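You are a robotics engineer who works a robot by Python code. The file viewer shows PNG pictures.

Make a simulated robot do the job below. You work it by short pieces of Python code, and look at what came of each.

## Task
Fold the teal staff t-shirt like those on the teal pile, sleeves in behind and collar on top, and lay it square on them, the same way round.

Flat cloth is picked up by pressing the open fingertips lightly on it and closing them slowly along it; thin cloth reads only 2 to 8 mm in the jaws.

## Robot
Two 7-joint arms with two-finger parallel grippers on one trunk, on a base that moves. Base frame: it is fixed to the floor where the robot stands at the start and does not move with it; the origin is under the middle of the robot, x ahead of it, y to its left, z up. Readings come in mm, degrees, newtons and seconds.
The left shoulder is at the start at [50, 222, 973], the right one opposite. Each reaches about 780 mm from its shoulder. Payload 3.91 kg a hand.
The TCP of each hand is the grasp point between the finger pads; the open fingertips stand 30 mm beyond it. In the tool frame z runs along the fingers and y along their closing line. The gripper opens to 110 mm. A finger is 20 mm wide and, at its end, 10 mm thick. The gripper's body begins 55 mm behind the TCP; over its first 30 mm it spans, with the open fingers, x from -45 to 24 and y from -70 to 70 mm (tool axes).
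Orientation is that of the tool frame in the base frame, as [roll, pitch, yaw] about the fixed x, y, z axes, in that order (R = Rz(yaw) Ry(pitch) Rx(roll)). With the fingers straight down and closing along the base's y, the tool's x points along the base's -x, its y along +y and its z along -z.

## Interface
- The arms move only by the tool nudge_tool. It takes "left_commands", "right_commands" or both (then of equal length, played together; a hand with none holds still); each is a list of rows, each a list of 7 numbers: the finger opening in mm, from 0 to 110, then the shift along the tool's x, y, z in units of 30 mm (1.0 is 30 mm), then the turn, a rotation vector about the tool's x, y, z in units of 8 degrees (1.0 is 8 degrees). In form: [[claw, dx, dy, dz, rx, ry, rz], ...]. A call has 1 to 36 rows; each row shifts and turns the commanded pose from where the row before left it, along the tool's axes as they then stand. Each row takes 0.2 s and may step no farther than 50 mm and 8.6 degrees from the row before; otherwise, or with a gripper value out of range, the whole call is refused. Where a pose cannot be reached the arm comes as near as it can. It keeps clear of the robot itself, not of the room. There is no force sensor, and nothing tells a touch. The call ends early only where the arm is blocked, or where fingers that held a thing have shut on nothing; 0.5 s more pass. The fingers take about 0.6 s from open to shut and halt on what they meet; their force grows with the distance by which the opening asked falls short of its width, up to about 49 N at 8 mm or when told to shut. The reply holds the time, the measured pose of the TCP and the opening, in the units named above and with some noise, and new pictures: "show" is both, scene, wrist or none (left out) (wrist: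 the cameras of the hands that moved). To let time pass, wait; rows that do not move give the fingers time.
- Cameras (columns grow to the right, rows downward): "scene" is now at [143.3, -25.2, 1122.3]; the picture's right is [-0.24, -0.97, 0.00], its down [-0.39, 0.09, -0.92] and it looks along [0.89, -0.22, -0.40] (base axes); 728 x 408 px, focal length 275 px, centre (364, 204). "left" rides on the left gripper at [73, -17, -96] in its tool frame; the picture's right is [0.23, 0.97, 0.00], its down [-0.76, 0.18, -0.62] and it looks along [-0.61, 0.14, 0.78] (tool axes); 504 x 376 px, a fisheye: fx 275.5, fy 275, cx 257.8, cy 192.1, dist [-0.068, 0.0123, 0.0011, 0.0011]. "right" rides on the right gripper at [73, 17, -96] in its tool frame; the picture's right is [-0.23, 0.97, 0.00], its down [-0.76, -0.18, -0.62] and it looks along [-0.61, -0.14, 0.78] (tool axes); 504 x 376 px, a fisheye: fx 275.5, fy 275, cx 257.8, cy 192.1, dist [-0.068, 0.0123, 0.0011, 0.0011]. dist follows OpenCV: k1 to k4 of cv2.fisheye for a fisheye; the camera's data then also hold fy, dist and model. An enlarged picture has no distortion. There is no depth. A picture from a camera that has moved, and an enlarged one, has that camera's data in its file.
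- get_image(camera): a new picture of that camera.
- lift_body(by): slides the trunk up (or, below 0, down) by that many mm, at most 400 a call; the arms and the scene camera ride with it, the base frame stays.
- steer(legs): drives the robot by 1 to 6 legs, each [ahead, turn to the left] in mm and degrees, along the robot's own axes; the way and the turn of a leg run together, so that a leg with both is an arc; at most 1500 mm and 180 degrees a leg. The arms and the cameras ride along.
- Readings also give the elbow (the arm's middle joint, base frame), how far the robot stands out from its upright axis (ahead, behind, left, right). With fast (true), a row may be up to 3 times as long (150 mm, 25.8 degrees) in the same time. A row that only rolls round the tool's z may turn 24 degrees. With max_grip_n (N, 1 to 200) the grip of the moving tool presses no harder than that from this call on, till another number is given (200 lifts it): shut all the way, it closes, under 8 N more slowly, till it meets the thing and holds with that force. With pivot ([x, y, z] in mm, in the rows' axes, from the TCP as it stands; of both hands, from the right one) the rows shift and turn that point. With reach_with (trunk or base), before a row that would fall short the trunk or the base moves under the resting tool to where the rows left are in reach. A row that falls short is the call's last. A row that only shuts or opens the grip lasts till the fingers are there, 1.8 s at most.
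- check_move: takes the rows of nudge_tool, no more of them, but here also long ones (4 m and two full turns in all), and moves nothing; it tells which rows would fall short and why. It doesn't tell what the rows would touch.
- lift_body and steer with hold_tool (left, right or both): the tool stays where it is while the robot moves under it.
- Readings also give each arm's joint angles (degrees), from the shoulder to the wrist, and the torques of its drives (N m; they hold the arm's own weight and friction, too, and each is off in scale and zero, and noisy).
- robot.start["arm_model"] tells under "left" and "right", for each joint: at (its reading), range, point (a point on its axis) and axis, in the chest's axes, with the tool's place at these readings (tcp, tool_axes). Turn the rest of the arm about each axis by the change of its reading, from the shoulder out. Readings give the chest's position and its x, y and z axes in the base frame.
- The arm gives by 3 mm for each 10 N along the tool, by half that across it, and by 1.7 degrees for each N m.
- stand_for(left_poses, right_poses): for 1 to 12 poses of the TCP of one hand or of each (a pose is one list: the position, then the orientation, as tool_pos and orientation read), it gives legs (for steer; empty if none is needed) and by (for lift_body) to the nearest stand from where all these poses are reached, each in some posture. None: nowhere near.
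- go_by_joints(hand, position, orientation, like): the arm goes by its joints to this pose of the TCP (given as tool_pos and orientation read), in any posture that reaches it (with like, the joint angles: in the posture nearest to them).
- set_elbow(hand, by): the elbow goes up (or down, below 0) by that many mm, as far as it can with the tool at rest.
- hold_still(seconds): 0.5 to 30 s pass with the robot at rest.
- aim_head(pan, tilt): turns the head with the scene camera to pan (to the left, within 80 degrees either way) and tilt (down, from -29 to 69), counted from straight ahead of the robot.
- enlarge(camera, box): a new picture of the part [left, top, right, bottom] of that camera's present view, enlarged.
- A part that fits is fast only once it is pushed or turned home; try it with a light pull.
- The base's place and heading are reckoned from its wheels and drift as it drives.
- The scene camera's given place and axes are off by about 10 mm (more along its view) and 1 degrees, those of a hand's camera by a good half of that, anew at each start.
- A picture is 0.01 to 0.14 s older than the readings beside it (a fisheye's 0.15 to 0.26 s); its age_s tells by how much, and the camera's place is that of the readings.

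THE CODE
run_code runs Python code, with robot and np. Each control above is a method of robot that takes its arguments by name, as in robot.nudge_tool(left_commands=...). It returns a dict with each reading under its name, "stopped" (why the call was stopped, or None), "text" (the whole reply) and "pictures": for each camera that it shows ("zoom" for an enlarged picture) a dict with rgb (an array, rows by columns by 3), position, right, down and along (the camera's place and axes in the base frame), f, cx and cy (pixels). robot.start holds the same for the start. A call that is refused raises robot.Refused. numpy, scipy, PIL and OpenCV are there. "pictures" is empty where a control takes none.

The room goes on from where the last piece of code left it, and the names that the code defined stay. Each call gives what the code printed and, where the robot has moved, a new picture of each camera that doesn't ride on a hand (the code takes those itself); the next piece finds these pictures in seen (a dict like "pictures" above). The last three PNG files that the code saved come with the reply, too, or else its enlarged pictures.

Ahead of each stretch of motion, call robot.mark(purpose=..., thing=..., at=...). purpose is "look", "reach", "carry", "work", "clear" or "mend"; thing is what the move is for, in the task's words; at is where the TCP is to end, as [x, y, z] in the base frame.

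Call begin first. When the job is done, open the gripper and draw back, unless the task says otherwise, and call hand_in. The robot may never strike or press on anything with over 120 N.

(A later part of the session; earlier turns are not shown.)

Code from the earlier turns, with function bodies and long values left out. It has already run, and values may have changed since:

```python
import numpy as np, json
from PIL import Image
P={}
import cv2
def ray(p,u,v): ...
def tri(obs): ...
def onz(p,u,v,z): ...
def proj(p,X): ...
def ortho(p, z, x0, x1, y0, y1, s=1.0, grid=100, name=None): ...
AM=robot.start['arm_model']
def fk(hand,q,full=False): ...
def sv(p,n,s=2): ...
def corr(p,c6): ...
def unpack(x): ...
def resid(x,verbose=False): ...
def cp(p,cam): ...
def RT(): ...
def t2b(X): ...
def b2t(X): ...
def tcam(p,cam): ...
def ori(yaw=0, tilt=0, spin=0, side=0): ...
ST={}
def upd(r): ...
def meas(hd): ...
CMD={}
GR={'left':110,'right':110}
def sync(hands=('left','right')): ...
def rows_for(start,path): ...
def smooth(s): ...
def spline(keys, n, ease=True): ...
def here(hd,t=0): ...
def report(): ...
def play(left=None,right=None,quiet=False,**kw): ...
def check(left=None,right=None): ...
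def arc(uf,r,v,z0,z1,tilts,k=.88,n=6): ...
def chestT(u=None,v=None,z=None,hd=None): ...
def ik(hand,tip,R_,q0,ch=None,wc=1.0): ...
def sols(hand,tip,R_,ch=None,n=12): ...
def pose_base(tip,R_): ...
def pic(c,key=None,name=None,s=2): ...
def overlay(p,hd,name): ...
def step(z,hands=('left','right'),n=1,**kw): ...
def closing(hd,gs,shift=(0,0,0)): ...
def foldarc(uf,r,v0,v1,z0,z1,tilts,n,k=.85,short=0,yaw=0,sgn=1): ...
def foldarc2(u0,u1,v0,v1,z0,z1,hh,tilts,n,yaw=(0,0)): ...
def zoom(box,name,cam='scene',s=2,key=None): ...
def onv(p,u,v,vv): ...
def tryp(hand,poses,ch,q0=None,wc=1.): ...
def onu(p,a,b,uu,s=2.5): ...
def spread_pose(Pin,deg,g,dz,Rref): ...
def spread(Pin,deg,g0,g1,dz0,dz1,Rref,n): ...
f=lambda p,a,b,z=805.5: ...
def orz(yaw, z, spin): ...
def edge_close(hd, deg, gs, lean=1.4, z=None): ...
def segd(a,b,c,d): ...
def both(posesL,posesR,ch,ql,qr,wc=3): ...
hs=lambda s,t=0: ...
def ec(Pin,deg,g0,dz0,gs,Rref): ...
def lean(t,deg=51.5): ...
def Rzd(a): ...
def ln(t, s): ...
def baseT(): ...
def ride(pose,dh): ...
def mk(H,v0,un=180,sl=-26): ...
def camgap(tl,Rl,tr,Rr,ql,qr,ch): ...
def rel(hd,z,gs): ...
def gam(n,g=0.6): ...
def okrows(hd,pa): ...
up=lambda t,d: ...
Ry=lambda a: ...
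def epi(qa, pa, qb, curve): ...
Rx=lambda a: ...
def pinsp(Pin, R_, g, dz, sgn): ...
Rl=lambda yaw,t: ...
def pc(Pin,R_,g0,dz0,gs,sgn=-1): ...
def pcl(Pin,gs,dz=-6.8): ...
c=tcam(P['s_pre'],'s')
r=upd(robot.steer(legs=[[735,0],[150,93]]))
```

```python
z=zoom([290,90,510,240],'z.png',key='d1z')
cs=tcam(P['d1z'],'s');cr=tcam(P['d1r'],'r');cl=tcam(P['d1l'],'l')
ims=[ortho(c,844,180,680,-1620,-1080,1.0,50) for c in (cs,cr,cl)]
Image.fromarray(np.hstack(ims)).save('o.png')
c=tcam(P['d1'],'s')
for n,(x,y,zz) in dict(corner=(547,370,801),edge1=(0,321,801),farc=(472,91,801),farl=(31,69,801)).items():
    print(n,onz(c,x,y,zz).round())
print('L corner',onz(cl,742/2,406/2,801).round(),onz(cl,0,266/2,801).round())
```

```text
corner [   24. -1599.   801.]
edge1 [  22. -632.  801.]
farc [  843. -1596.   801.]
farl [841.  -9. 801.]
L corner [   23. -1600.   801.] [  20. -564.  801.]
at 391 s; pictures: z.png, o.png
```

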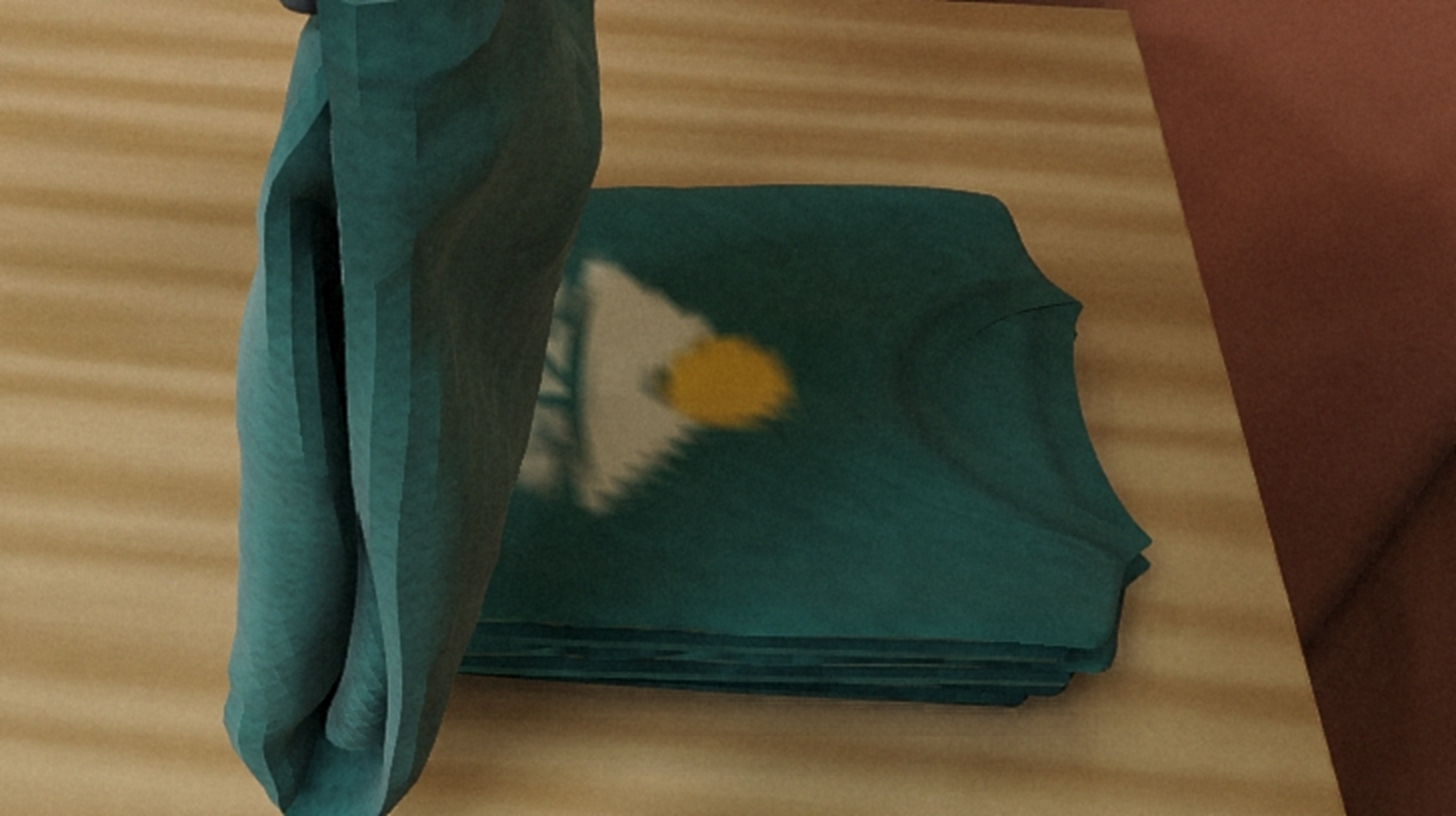

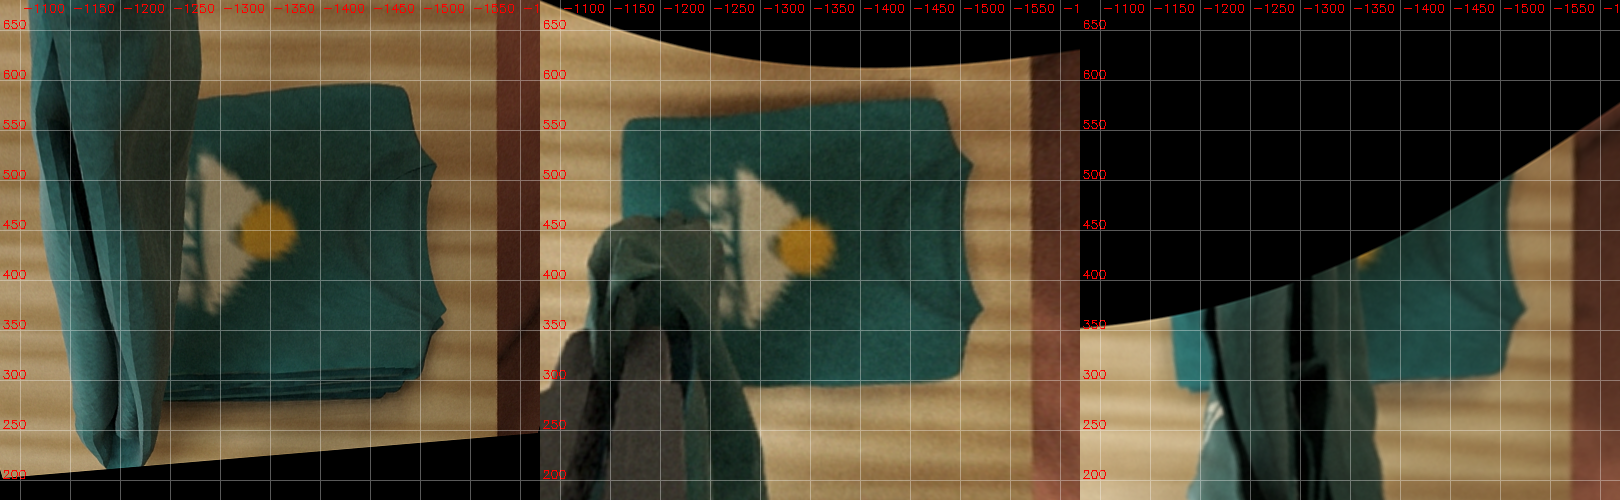

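```python
def sun(p):
    im=p['rgb'].astype(float);r_,g_,b_=im[...,0],im[...,1],im[...,2]
    m=((r_>110)&(b_<0.30*r_)&(g_>0.55*r_)&(g_<0.85*r_)).astype(np.uint8)
    n,lab,st,ce=cv2.connectedComponentsWithStats(m)
    i=1+np.argmax(st[1:,4]);return ce[i],st[i]
print(sun(P['d1z']),sun(P['d1r']))
a=sun(P['d1z'])[0];b=sun(P['d1r'])[0]
print('sun',tri([(cs,*a),(cr,*b)]))
print('collar near',tri([(cs,1152/2,541/2),(cr,877/2,243/2),(cl,807/2,112/2)]))
print('collar far',tri([(cs,1082/2,303/2),(cr,849/2,95/2)]))
print('near shoulder',tri([(cs,1104/2,646/2),(cr,858/2,314/2),(cl,774/2,156/2)]))
print('far shoulder',tri([(cs,1000/2,198/2),(cr,806/2,33/2)]))
print('mount far',tri([(cs,590/2,259/2),(cr,612/2,104/2)]))
print('mount near',tri([(cs,592/2,515/2),(cr,652/2,281/2)]))
Image.fromarray(ortho(cr,852,230,630,-1580,-1110,2.0,50)).save('o.png')
Image.fromarray(ortho(cl,848,230,630,-1580,-1110,2.0,50)).save('o2.png')
```

```text
(array([361.34177215, 190.71329114]), array([ 336,  171,   56,   40, 1580], dtype=int32)) (array([348.78726968,  91.54773869]), array([335,  78,  29,  28, 597], dtype=int32))
sun (array([  434.3, -1343.3,   857.7]), [1.1, 1.1])
collar near (array([  370.8, -1525.7,   843.3]), [1.0, 1.8, 1.1])
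collar far (array([  515.7, -1515.3,   843.2]), [1.6, 1.6])
near shoulder (array([  306.3, -1493.5,   855.9]), [1.1, 1.9, 2.5])
far shoulder (array([  575. , -1478.5,   855.2]), [2.4, 2.4])
mount far (array([  512. , -1280.8,   856.3]), [0.2, 0.2])
mount near (array([  352.6, -1290.9,   857.8]), [0.3, 0.3])
at 391 s; pictures: o.png, o2.png
```

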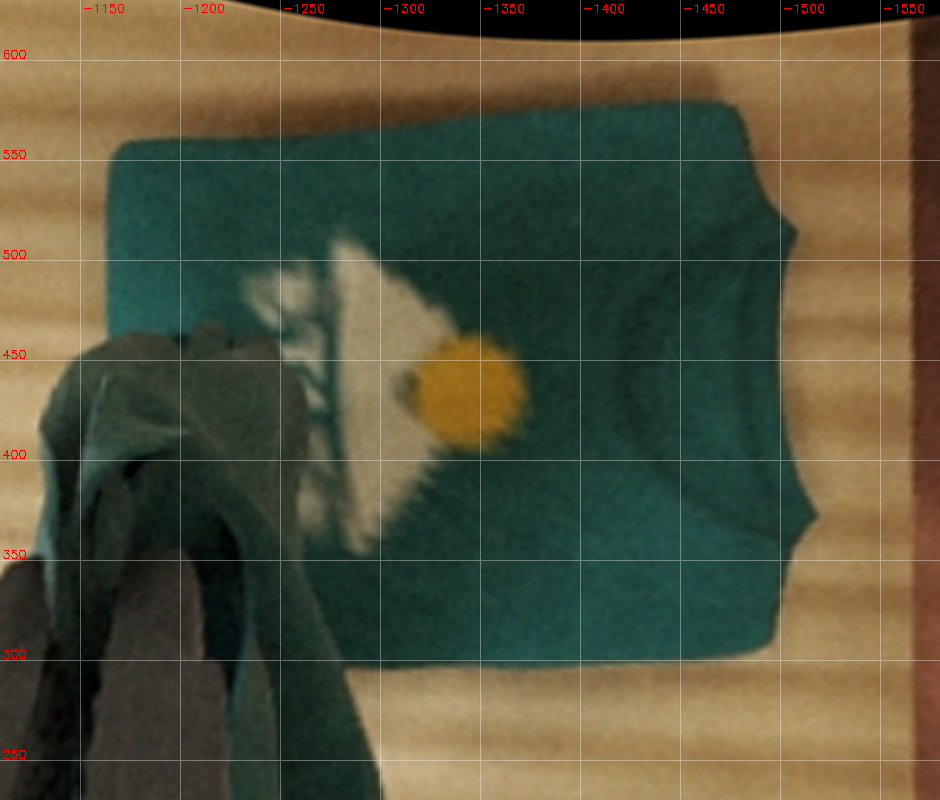

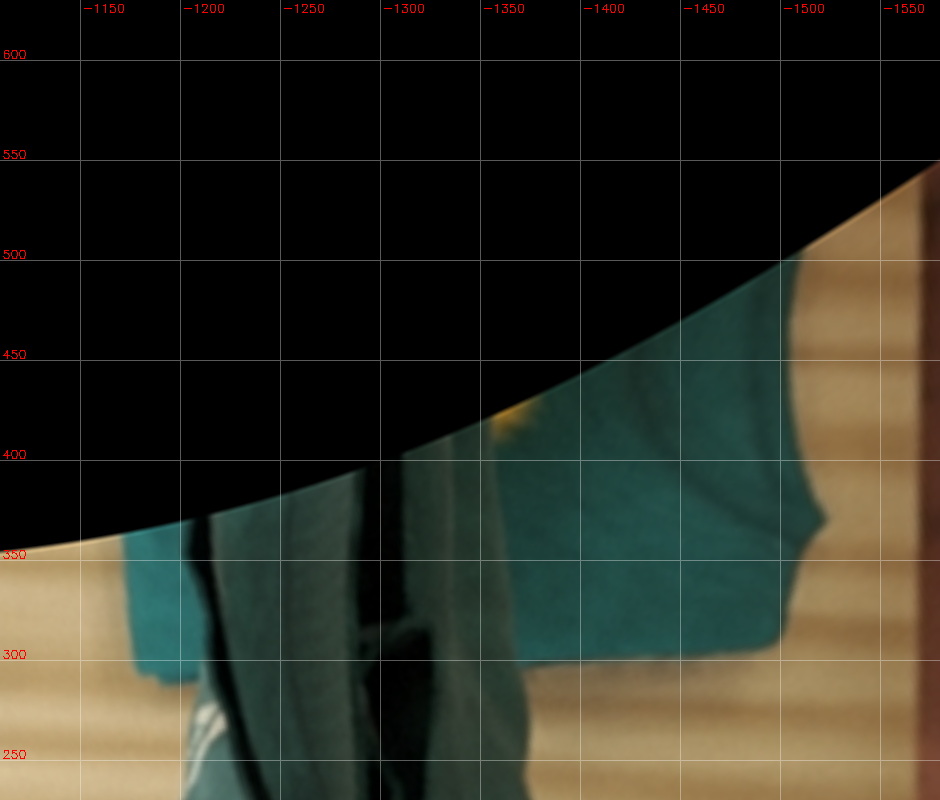

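```python
PC=np.array([434.,-1343.]);PH=3.0
ea=np.array([np.sin(np.radians(PH)),-np.cos(np.radians(PH))]);eb=np.array([np.cos(np.radians(PH)),np.sin(np.radians(PH))])
def gp(a,z,b=0,half=103,rot=1.7):
    c=PC+a*ea+b*eb;d=np.array([np.cos(np.radians(PH+rot)),np.sin(np.radians(PH+rot))])
    return np.array([*(c-half*d),z]),np.array([*(c+half*d),z])
Q=Rzd(PH+1.0)
print(gp(-185,1150),gp(116,866))
way=[(-185,1160,(22,0),(42,22)),(-150,1115,(20,0),(40,18)),(-70,1045,(15,-3),(33,12)),(10,975,(11,-7),(28,7)),(75,910,(7,-12),(24,2)),(116,866,(5,-15),(22,0))]
for cz in (1236,1180,1140,1100,1060):
    ql=np.array(ST['left_joint angles']);qr=np.array(ST['right_joint angles'])
    print('cz',cz)
    for a,z,ll,lr in way:
        tl,tr=gp(a,z)
        ql,qr,g,el,er=camgap(tl,Q@ln(*ll),tr,Q@ln(*lr),ql,qr,chestT(z=cz))
        print('  ',a,z,el,er,min(g),g,ql.round(),qr.round())
print(AM['left']['range'])
```

```text
(array([  321.66419725, -1166.69320246,  1150.        ]), array([  526.97149894, -1149.81386968,  1150.        ])) (array([  337.41732008, -1467.28069242,   866.        ]), array([  542.72462177, -1450.40135964,   866.        ]))
cz 1236
   -185 1160 0.0 0.1 90 [153, 166, 281, 124, 134, 228, 90, 90, 179] [ 117.   30. -100.  101.  -87.   82.   70.] [  99.   -8.  -90.   36. -101.   55.   50.]
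   -150 1115 0.0 0.0 83 [143, 159, 275, 120, 131, 227, 83, 83, 174] [ 112.   24. -101.   99.  -90.   80.   75.] [  96.   -2.  -92.   44. -105.   55.   53.]
   -70 1045 0.0 0.0 87 [130, 155, 272, 118, 139, 234, 89, 87, 175] [ 101.   11. -100.   88.  -93.   76.   78.] [  90.    7.  -92.   49. -105.   57.   47.]
   10 975 0.0 0.0 92 [115, 154, 270, 110, 144, 239, 96, 92, 176] [ 88.  -2. -97.  71. -98.  73.  75.] [  83.   14.  -91.   48. -105.   57.   39.]
   75 910 0.1 0.0 96 [98, 152, 265, 97, 147, 241, 103, 96, 176] [  76.  -15.  -93.   50. -102.   68.   66.] [  77.   14.  -91.   38. -104.   56.   29.]
   116 866 9.1 0.1 94 [94, 163, 274, 94, 158, 249, 113, 107, 186] [  69.  -23.  -90.   34. -104.   61.   58.] [  73.   10.  -89.   23. -101.   53.   17.]
cz 1180
   -185 1160 0.0 0.2 90 [150, 166, 281, 118, 133, 228, 90, 90, 179] [124.  28. -99.  95. -80.  86.  66.] [105. -13. -88.  25. -95.  59.  42.]
   -150 1115 0.0 0.1 83 [143, 159, 275, 117, 131, 227, 83, 83, 174] [ 119.   23. -100.   95.  -82.   83.   71.] [ 101.   -4.  -90.   39. -100.   60.   48.]
   -70 1045 0.0 0.0 87 [131, 155, 272, 116, 139, 234, 89, 87, 175] [109.  10. -99.  86. -85.  79.  75.] [  95.    7.  -91.   48. -101.   62.   45.]
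   10 975 0.0 0.0 92 [118, 154, 270, 110, 144, 239, 96, 92, 176] [ 96.  -2. -97.  72. -91.  76.  75.] [  89.   15.  -91.   50. -102.   62.   39.]
   75 910 0.1 0.0 96 [103, 152, 265, 100, 147, 241, 103, 96, 176] [ 84. -14. -93.  54. -96.  71.  68.] [  83.   17.  -91.   44. -103.   61.   31.]
   116 866 2.2 0.0 96 [97, 155, 266, 96, 151, 244, 110, 101, 179] [ 76. -23. -90.  37. -99.  67.  60.] [  79.   17.  -90.   37. -102.   59.   24.]
cz 1140
   -185 1160 0.0 3.1 90 [145, 165, 278, 108, 131, 226, 90, 90, 177] [128.  26. -99.  90. -75.  89.  62.] [109. -20. -85.  11. -92.  62.  33.]
   -150 1115 0.0 0.1 83 [141, 159, 275, 112, 131, 227, 83, 83, 174] [124.  21. -99.  90. -77.  86.  67.] [105.  -7. -89.  33. -96.  63.  43.]
   -70 1045 0.0 0.0 87 [131, 155, 272, 113, 139, 234, 88, 87, 175] [114.  10. -99.  83. -80.  81.  72.] [ 99.   5. -90.  45. -97.  65.  42.]
   10 975 0.0 0.0 92 [119, 154, 270, 109, 144, 239, 95, 92, 176] [102.  -2. -96.  71. -85.  78.  73.] [ 93.  14. -91.  50. -99.  66.  38.]
   75 910 0.1 0.0 96 [105, 152, 265, 101, 147, 241, 102, 96, 176] [ 90. -13. -93.  55. -91.  74.  69.] [  87.   18.  -91.   46. -101.   65.   31.]
   116 866 0.2 0.0 95 [97, 152, 264, 95, 149, 243, 107, 99, 178] [ 82. -23. -91.  39. -93.  70.  61.] [  83.   19.  -91.   41. -101.   63.   25.]
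cz 1100
   -185 1160 0.0 12.2 90 [148, 161, 272, 105, 123, 218, 90, 90, 171] [132.  24. -99.  83. -71.  92.  58.] [112. -20. -84.   9. -90.  63.  32.]
   -150 1115 0.0 0.4 82 [137, 158, 275, 103, 130, 227, 82, 83, 174] [128.  20. -99.  85. -73.  88.  63.] [109. -13. -87.  20. -93.  66.  36.]
   -70 1045 0.0 0.0 87 [129, 155, 272, 109, 139, 234, 87, 87, 175] [119.   9. -98.  80. -75.  84.  69.] [103.   3. -89.  40. -94.  69.  39.]
   10 975 0.0 0.0 92 [119, 154, 270, 106, 144, 239, 93, 92, 176] [107.  -3. -96.  69. -80.  80.  72.] [ 98.  14. -91.  48. -96.  69.  36.]
   75 910 0.1 0.0 96 [106, 152, 265, 99, 147, 241, 100, 96, 176] [ 95. -13. -93.  55. -86.  76.  68.] [ 92.  18. -92.  47. -99.  69.  31.]
   116 866 0.2 0.0 95 [99, 152, 264, 95, 149, 243, 106, 99, 178] [ 87. -22. -91.  42. -89.  73.  63.] [  87.   20.  -91.   44. -100.   67.   26.]
cz 1060
   -185 1160 0.0 22.9 92 [152, 158, 265, 104, 115, 209, 93, 92, 166] [136.  21. -99.  75. -68.  95.  53.] [116. -20. -84.   8. -89.  64.  31.]
   -150 1115 0.0 7.4 81 [135, 154, 269, 94, 123, 220, 81, 81, 169] [132.  17. -99.  78. -69.  92.  59.] [113. -18. -84.   9. -91.  68.  29.]
   -70 1045 0.0 0.1 85 [127, 155, 272, 101, 139, 234, 85, 87, 175] [123.   7. -98.  74. -70.  87.  66.] [107.  -1. -88.  32. -91.  72.  34.]
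   10 975 0.0 0.0 92 [118, 154, 270, 102, 144, 239, 92, 92, 176] [112.  -4. -96.  66. -75.  82.  69.] [102.  12. -91.  44. -93.  72.  34.]
   75 910 0.1 0.0 96 [106, 152, 265, 96, 147, 241, 98, 96, 176] [100. -14. -93.  54. -80.  78.  67.] [ 96.  18. -92.  45. -96.  72.  29.]
   116 866 0.2 0.0 94 [100, 152, 264, 94, 149, 243, 104, 99, 178] [ 93. -22. -91.  42. -84.  75.  63.] [ 92.  20. -91.  44. -98.  70.  26.]
[[-66.0, 170.0], [-23.0, 147.0], [-147.0, 147.0], [2.0, 144.0], [-164.0, 164.0], [-115.0, 115.0], [-172.0, 172.0]]
at 391 s; pictures: none, as the robot has not moved
```

```python
c=tcam(P['d1'],'s')
def onu(p,x,y,u):
    o,d=ray(p,x,y);return o+d*(u-o[0])/d[0]
for u in (150,160,175,190):
    print(u,onu(c,328,241,u).round(),onu(c,309,223,u).round(),onu(c,346,223,u).round())
for zz in (900,930,960):
    print(zz,onz(cr,548/2,168/2,zz).round(),onz(cr,464/2,225/2,zz).round(),onz(cr,612/2,225/2,zz).round())
print('tips in scene',proj(c,np.array([CMD['left'][0],CMD['right'][0]])))
print(cr['position'],cl['position'],c['position'])
for cz in (1176,):
  for hdg in (4.2,-3):
    for a,ll,lr in ((116,(5,-15),(22,0)),(116,(5,-20),(22,0)),(136,(5,-22),(22,0)),(116,(5,0),(22,5)),(116,(5,-8),(22,0))):
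        tl,tr=gp(a,866)
        ql,qr,g,el,er=camgap(tl,Q@ln(*ll),tr,Q@ln(*lr),np.array([76,-20,-90,37,-99,67,60.]),np.array([79,17,-90,37,-102,59,24.]),chestT(z=cz,hd=hdg))
        print(hdg,a,ll,el,er,min(g),ql.round(),qr.round())
```

```text
150 [  150. -1227.   959.] [  150. -1206.  1008.] [  150. -1258.  1015.]
160 [  160. -1224.   940.] [  160. -1201.   991.] [  160. -1256.   999.]
175 [  175. -1218.   911.] [  175. -1194.   966.] [  175. -1253.   974.]
190 [  190. -1213.   882.] [  190. -1187.   941.] [  190. -1250.   950.]
900 [  460. -1221.   900.] [  425. -1147.   900.] [  408. -1263.   900.]
930 [  458. -1224.   930.] [  426. -1155.   930.] [  410. -1263.   930.]
960 [  456. -1228.   960.] [  427. -1163.   960.] [  411. -1264.   960.]
tips in scene [[331.55589942  89.40244141]
 [345.41662652   4.60395493]]
[  433.89688798 -1267.29488942  1331.02748064] [  245.94017899 -1228.48205407  1331.16231996] [  -45.64115532 -1295.99309269  1332.63098009]
4.2 116 (5, -15) 1.3 0.0 95 [ 77. -23. -90.  37. -98.  68.  60.] [  79.   17.  -90.   37. -102.   59.   24.]
4.2 116 (5, -20) 0.1 0.0 106 [ 76. -19. -91.  43. -96.  63.  61.] [  79.   17.  -90.   37. -102.   59.   24.]
4.2 136 (5, -22) 0.2 0.0 109 [ 76. -22. -90.  37. -95.  61.  58.] [  79.   19.  -90.   37. -102.   59.   22.]
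4.2 116 (5, 0) 33.6 0.0 100 [  77.  -23.  -90.   43. -107.   74.   67.] [ 78.  18. -87.  37. -99.  58.  20.]
4.2 116 (5, -8) 16.0 0.0 91 [  77.  -23.  -90.   40. -103.   71.   64.] [  79.   17.  -90.   37. -102.   59.   24.]
-3 116 (5, -15) 0.1 6.7 62 [ 79. -10. -93.  52. -98.  67.  70.] [ 79.  -4. -87.   9. -98.  57.   8.]
-3 116 (5, -20) 0.0 6.7 81 [ 77.  -6. -92.  57. -98.  63.  70.] [ 79.  -4. -87.   9. -98.  57.   8.]
-3 136 (5, -22) 0.0 6.2 84 [ 77.  -9. -91.  53. -98.  61.  68.] [ 79.  -2. -87.   9. -98.  57.   6.]
-3 116 (5, 0) 7.3 6.8 28 [  78.  -23.  -90.   34. -104.   80.   65.] [ 79.  -3. -85.   9. -95.  56.   4.]
-3 116 (5, -8) 0.1 6.7 36 [ 79. -17. -93.  42. -98.  73.  67.] [ 79.  -4. -87.   9. -98.  57.   8.]
at 391 s; pictures: none, as the robot has not moved
```

```python
for ll,lr in (((12,0),(22,6)),((15,0),(28,10)),((18,0),(32,14)),((18,0),(35,12)),((20,0),(38,16))):
    tl,tr=gp(-168,1183)
    ql,qr,g,el,er=camgap(tl,Q@ln(*ll),tr,Q@ln(*lr),np.array(ST['left_joint angles']),np.array(ST['right_joint angles']),chestT())
    print(ll,lr,el,er,min(g),ql.round(),qr.round())
ql,qr,g,el,er=camgap(*CMD['left'],*CMD['right'],np.array(ST['left_joint angles']),np.array(ST['right_joint angles']),chestT());print('now',g)
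```

```text
(12, 0) (22, 6) 0.0 39.9 74 [ 121.   23. -101.   87.  -73.   87.   62.] [104. -21. -87.   8. -93.  71.  30.]
(15, 0) (28, 10) 0.0 22.9 79 [ 121.   24. -101.   90.  -76.   86.   64.] [103. -21. -87.   8. -93.  68.  31.]
(18, 0) (32, 14) 0.0 10.9 86 [ 120.   25. -100.   93.  -79.   85.   67.] [103. -20. -86.   9. -93.  66.  31.]
(18, 0) (35, 12) 0.0 6.2 76 [ 120.   25. -100.   93.  -79.   85.   67.] [103. -21. -87.  10. -96.  65.  33.]
(20, 0) (38, 16) 0.0 0.3 83 [ 120.   25. -100.   95.  -81.   84.   68.] [102. -14. -89.  23. -96.  63.  40.]
now [160, 179, 289, 153, 173, 259, 113, 109, 192]
at 391 s; pictures: none, as the robot has not moved
```

```python
tl,tr=gp(-168,1183,b=-20)
RL,RR=Q@ln(16,0),Q@ln(33,16)
print(camgap(tl,RL,tr,RR,np.array(ST['left_joint angles']),np.array(ST['right_joint angles']),chestT()))
L=spline([here('left'),(1,tl,RL,GR['left'])],10);R_=spline([here('right'),(1,tr,RR,GR['right'])],10)
print(GR,okrows('left',L),okrows('right',R_))
r=check(L,R_)
if 'every row' in r['text']:
    robot.mark(purpose='carry',thing='teal staff t-shirt',at=pose_base(tr,RR)[0])
    r=play(L,R_)
    pic('left','e1l','l.png');pic('right','e1r','r.png');pic('scene','e1')
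    zoom([250,20,510,240],'z.png',key='e1z')
```

```text
(array([ 121.72874546,   25.68611137, -100.12131457,   96.19713764,
        -76.21208233,   85.34185937,   68.3751612 ]), array([103.51583793, -12.09086743, -88.24726077,  26.28546345,
       -92.90517613,  67.23285088,  40.62371516]), [137, 161, 277, 117, 144, 237, 92, 92, 179], 0.0, 0.2)
{'left': 0.0, 'right': 0.0} (np.float64(15.1), np.float64(0.6)) (np.float64(14.7), np.float64(1.9))
every row is in reach
left tip [  303.3 -1184.7  1182.6] err [ 0.7  0.  -0.4] 0.2 grip 4.7 q [108.0, 25.9, -82.7, 96.0, -87.3, 98.0, 70.2] tq [13.11, -0.27, 6.35, -0.74, -0.34, -0.06, 0.12] elb [ 125. -936. 1324.]
right tip [  507.8 -1167.8  1182.1] err [-0.1 -0.  -0.9] 0.2 grip 5.8 q [102.8, -12.1, -85.6, 26.3, -95.7, 67.9, 40.8] tq [16.22, 2.72, 3.55, -0.33, -0.26, -0.74, -0.16] elb [  178. -1407.  1301.]
t 393.9 stopped None chest [ -161.  -1292.5  1235.7] head [0.0, 55.1] heading 4.2
at 395 s; pictures: scene, l.png, r.png, z.png
```

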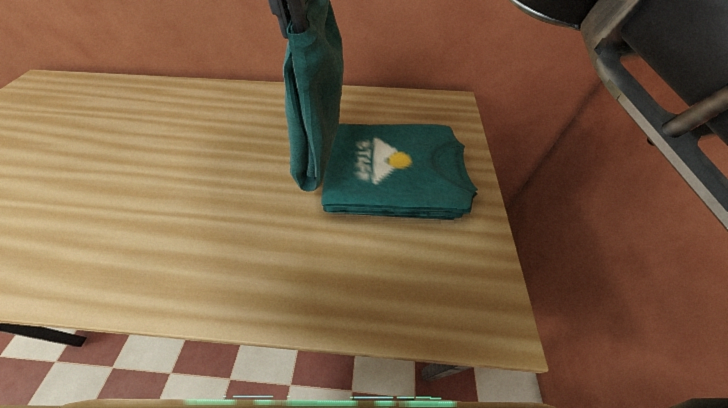

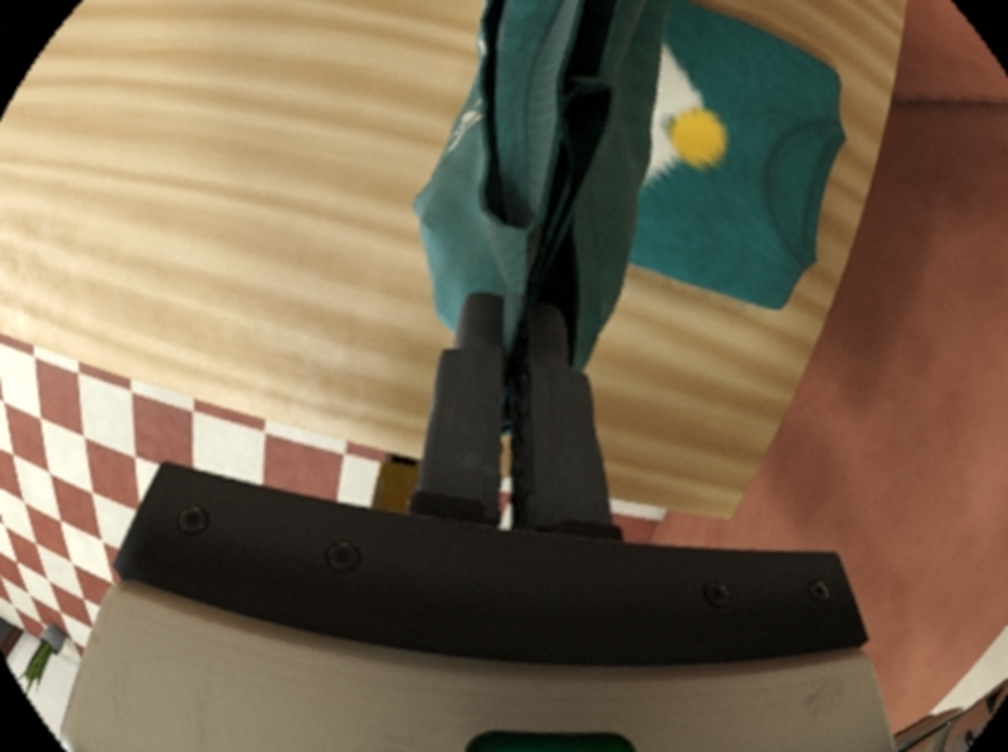

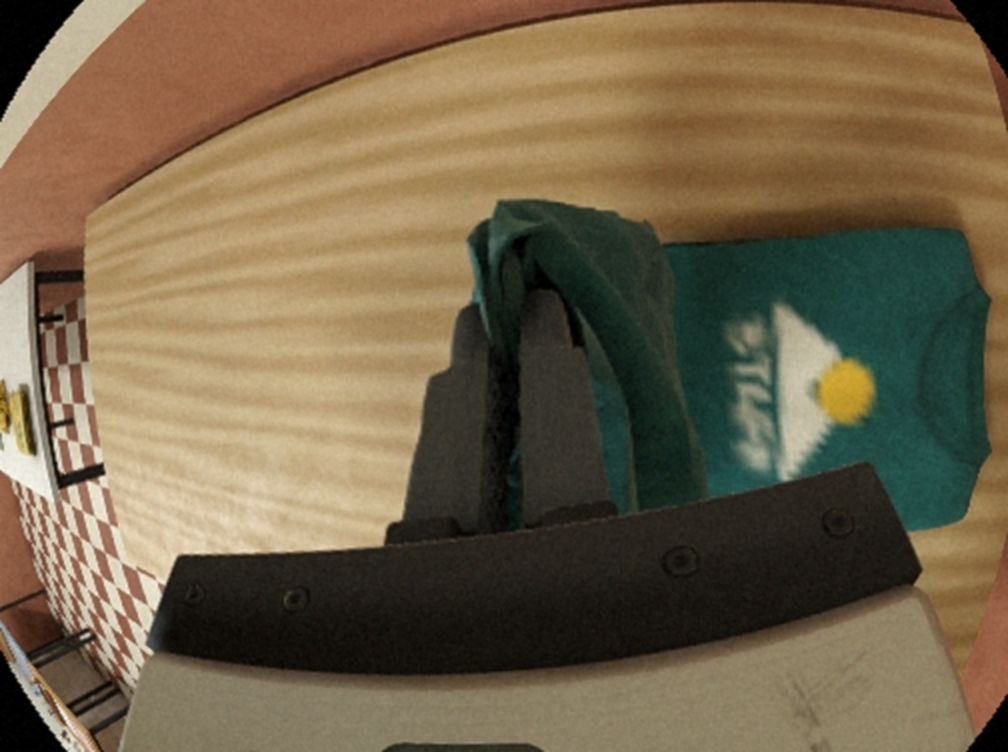

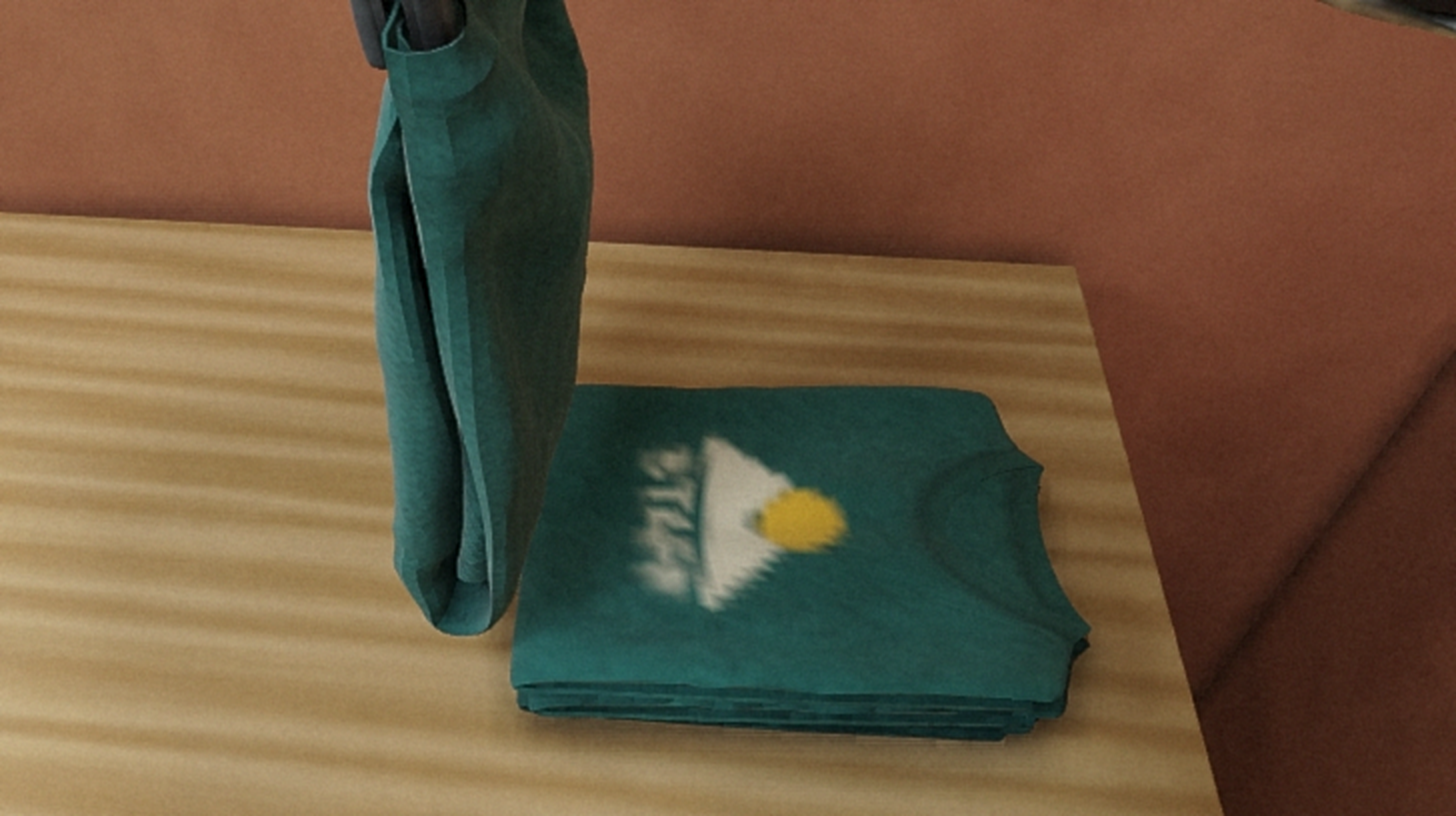

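```python
cs1=tcam(P['e1z'],'s');cl1=tcam(P['e1l'],'l');cr1=tcam(P['e1r'],'r')
print('corner +v near',tri([(cs1,396/2,568/2),(cl1,415/2,205/2)]))
for u in (265,280,295): print(u,onu(cs1,465/2,636/2,u).round(),onu(cs1,396/2,568/2,u).round(),onu(cs1,494/2,590/2,u).round())
for zz in (900,920,950): print(zz,onz(cr1,650/2,222/2,zz).round(),onz(cr1,673/2,280/2,zz).round(),onz(cr1,600/2,210/2,zz).round())
print('pile fold near',onz(cs1,512/2,683/2,850).round(),'sh',onz(cs1,1058/2,697/2,852).round())
a=sun(P['e1z'])[0]
print('sun',tri([(cs1,*a),(cr1,846/2,391/2),(cl1,698/2,138/2)]))
Image.fromarray(np.hstack([ortho(c,854,230,630,-1580,-1080,1.5,50) for c in (cr1,cl1)])).save('o.png')
```

```text
corner +v near (array([  303.3, -1128. ,   934.7]), [1.0, 1.0])
265 [  265. -1170.   930.] [  265. -1145.   978.] [  265. -1190.   967.]
280 [  280. -1164.   911.] [  280. -1138.   961.] [  280. -1185.   949.]
295 [  295. -1158.   891.] [  295. -1131.   944.] [  295. -1180.   932.]
900 [  575. -1179.   900.] [  529. -1194.   900.] [  587. -1140.   900.]
920 [  572. -1181.   920.] [  528. -1195.   920.] [  584. -1144.   920.]
950 [  567. -1184.   950.] [  527. -1197.   950.] [  579. -1150.   950.]
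pile fold near [  295. -1180.   850.] sh [  310. -1495.   852.]
sun (array([  433.7, -1344.6,   858.5]), [0.5, 0.7, 1.0])
at 395 s; pictures: o.png
```

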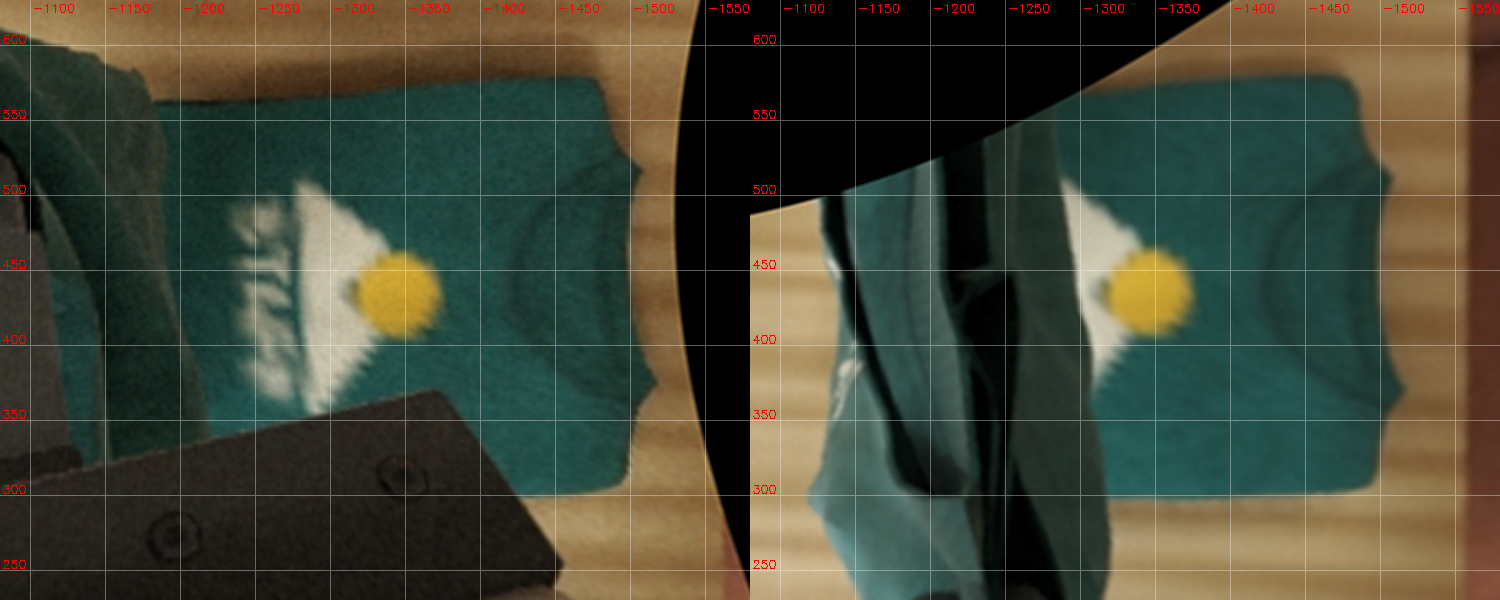

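```python
way=[(0.13,-157,1150,-29,(15,0),(32,15)),(0.28,-110,1110,-26,(13,-1),(30,13)),(0.52,-40,1045,-17,(10,-5),(27,9)),(0.77,30,982,-8,(7,-11),(24,4)),(1,88,925,-2,(5,-17),(22,0))]
KL=[here('left')];KR=[here('right')]
for t,a,z,b,ll,lr in way:
    tl,tr=gp(a,z,b)
    KL.append((t,tl,Q@ln(*ll),0));KR.append((t,tr,Q@ln(*lr),0))
L=spline(KL,24);R_=spline(KR,24)
ql=np.array(ST['left_joint angles']);qr=np.array(ST['right_joint angles']);gs=[]
for l_,r_ in list(zip(L,R_))[1::2]:
    ql,qr,g,el,er=camgap(l_[0],l_[1],r_[0],r_[1],ql,qr,chestT());gs.append((min(g),el,er))
print(gs,ql.round(),qr.round(),okrows('left',L),okrows('right',R_))
r=check(L,R_)
if 'every row' in r['text'] and min(g[0] for g in gs)>=86:
    robot.mark(purpose='carry',thing='teal staff t-shirt',at=pose_base(*R_[-1][:2])[0])
    r=play(L,R_)
    pic('left','e2l','l.png');pic('right','e2r','r.png');pic('scene','e2')
    zoom([270,80,530,240],'z.png',key='e2z')
```

```text
[(91, 0.0, 0.1), (91, 0.0, 0.1), (91, 0.0, 0.0), (91, 0.0, 0.0), (92, 0.0, 0.0), (93, 0.0, 0.0), (95, 0.0, 0.0), (96, 0.0, 0.0), (98, 0.0, 0.0), (99, 0.0, 0.0), (101, 0.1, 0.0), (102, 0.1, 0.0)] [ 77. -14. -92.  51. -97.  66.  64.] [  80.   14.  -91.   37. -103.   60.   27.] (np.float64(20.6), np.float64(1.4)) (np.float64(20.5), np.float64(1.1))
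every row is in reach
left tip [  334.  -1438.9   924.5] err [ 0.1  0.6 -0.5] 0.1 grip 4.7 q [76.9, -13.9, -91.2, 50.3, -98.0, 66.1, 63.8] tq [13.56, -1.71, 5.45, 1.93, 0.17, -0.53, -0.02] elb [  155. -1137.  1171.]
right tip [  538.7 -1422.2   924.3] err [-0.6  0.4 -0.7] 0.1 grip 5.8 q [80.7, 14.2, -95.1, 37.2, -99.8, 58.6, 27.6] tq [16.64, 0.99, 4.43, -0.19, -0.5, -0.42, -0.17] elb [  198. -1542.  1186.]
t 400.0 stopped None chest [ -161.2 -1292.3  1235.7] head [0.0, 55.1] heading 4.2
at 401 s; pictures: scene, l.png, r.png, z.png
```

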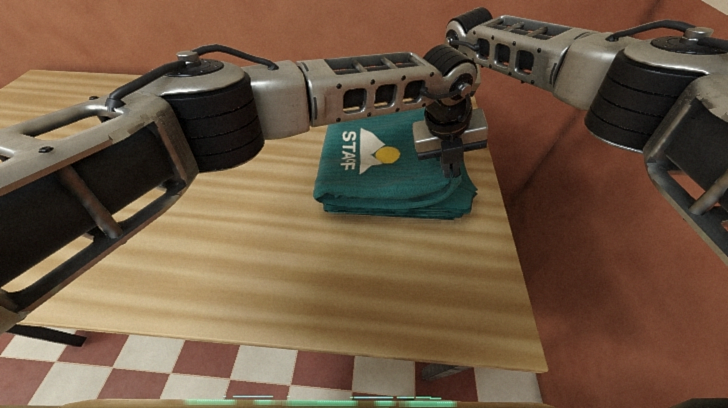

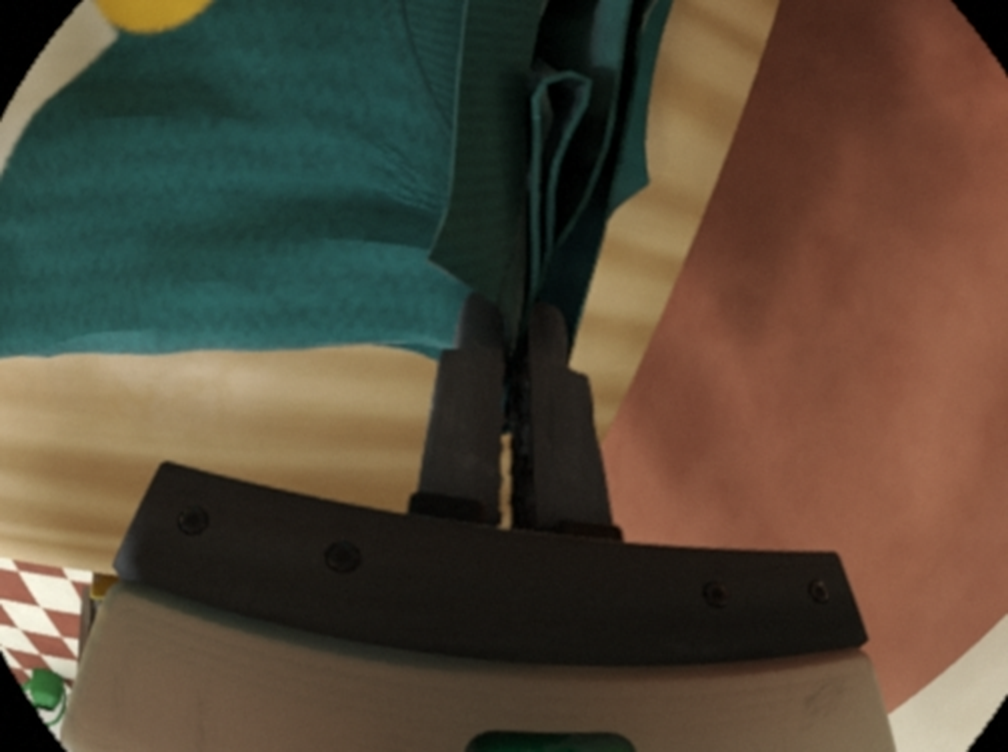

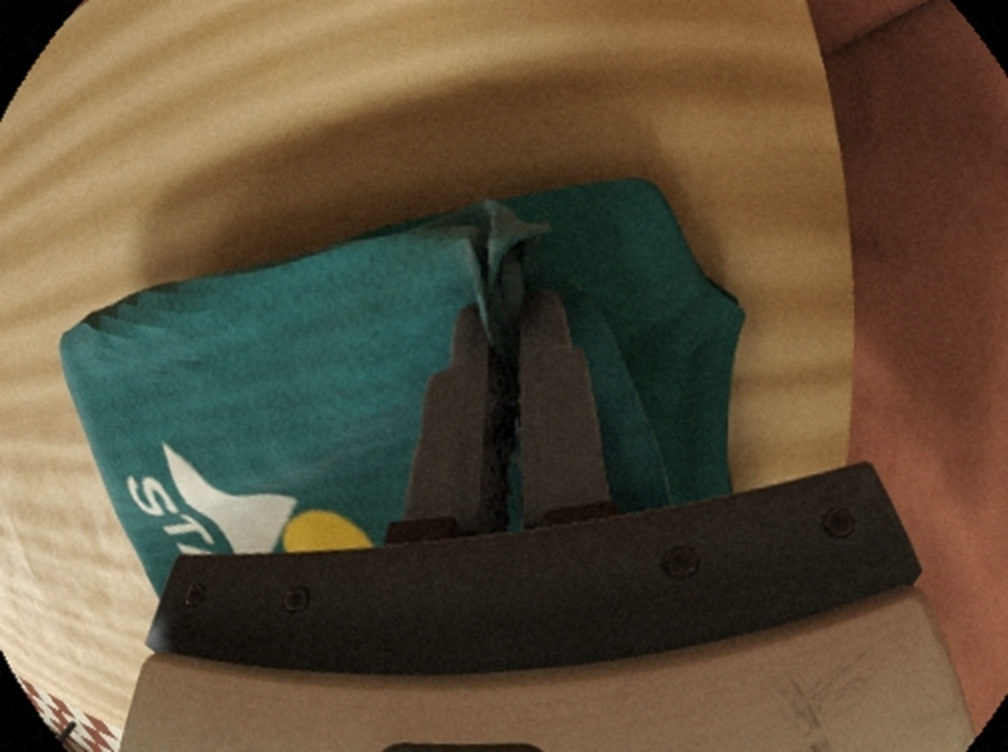

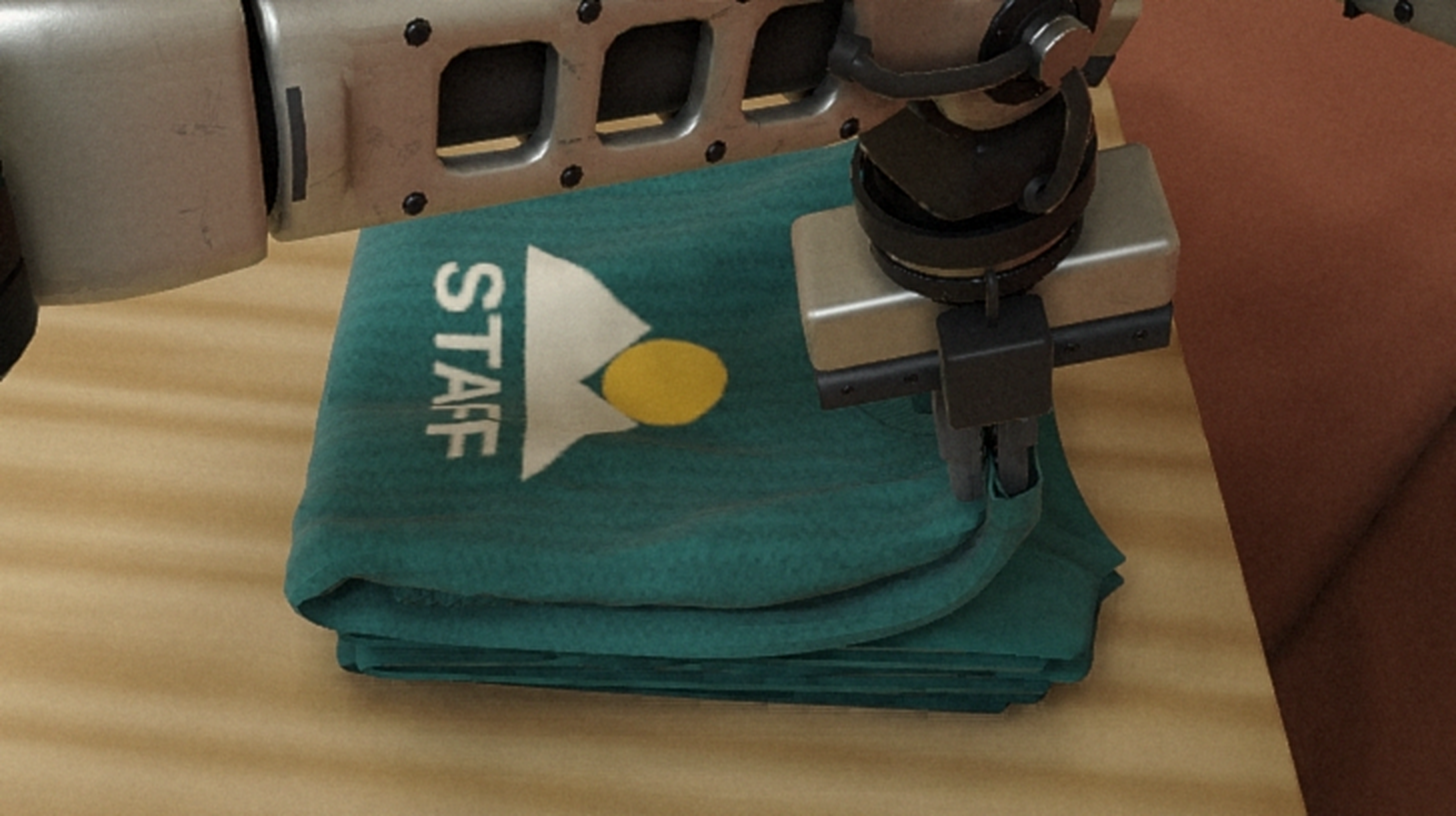

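```python
cs2=tcam(P['e2z'],'s');cl2=tcam(P['e2l'],'l');cr2=tcam(P['e2r'],'r')
print('mount far',tri([(cs2,529/2,245/2),(cr2,165/2,443/2)]))
print('mount peak far',tri([(cs2,650/2,328/2),(cr2,296/2,498/2)]))
for zz in (860,870,880,890):
    print(zz,'near fold',onz(cs2,287/2,595/2,zz).round(),onz(cs2,325/2,385/2,zz).round(),onz(cs2,360/2,232/2,zz).round(),'| far fold',onz(cr2,62/2,345/2,zz).round(),onz(cr2,140/2,560/2,zz).round())
for x,y in ((340,631),(500,645),(700,657)): print('near edge',onz(cs2,x/2,y/2,857).round())
print('pile sh',onz(cs2,1083/2,652/2,852).round())
pz=zoom([300,170,400,226],'z.png',key='e2zz')
Image.fromarray(np.hstack([ortho(c,878,230,630,-1580,-1080,1.5,50) for c in (cr2,cs2)])).save('o.png')
```

```text
mount far (array([  501.6, -1246.8,   892.6]), [0.2, 0.2])
mount peak far (array([  464.4, -1307.1,   878.4]), [0.5, 0.5])
860 near fold [  306. -1161.   860.] [  431. -1155.   860.] [  545. -1154.   860.] | far fold [  560. -1133.   860.] [  406. -1138.   860.]
870 near fold [  298. -1164.   870.] [  421. -1158.   870.] [  533. -1157.   870.] | far fold [  560. -1147.   870.] [  414. -1152.   870.]
880 near fold [  291. -1167.   880.] [  411. -1161.   880.] [  520. -1160.   880.] | far fold [  560. -1161.   880.] [  421. -1166.   880.]
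890 near fold [  283. -1169.   890.] [  401. -1164.   890.] [  508. -1163.   890.] | far fold [  561. -1175.   890.] [  428. -1180.   890.]
near edge [  291. -1186.   857.]
near edge [  290. -1253.   857.]
near edge [  291. -1336.   857.]
pile sh [  310. -1497.   852.]
at 405 s; pictures: z.png, o.png
```

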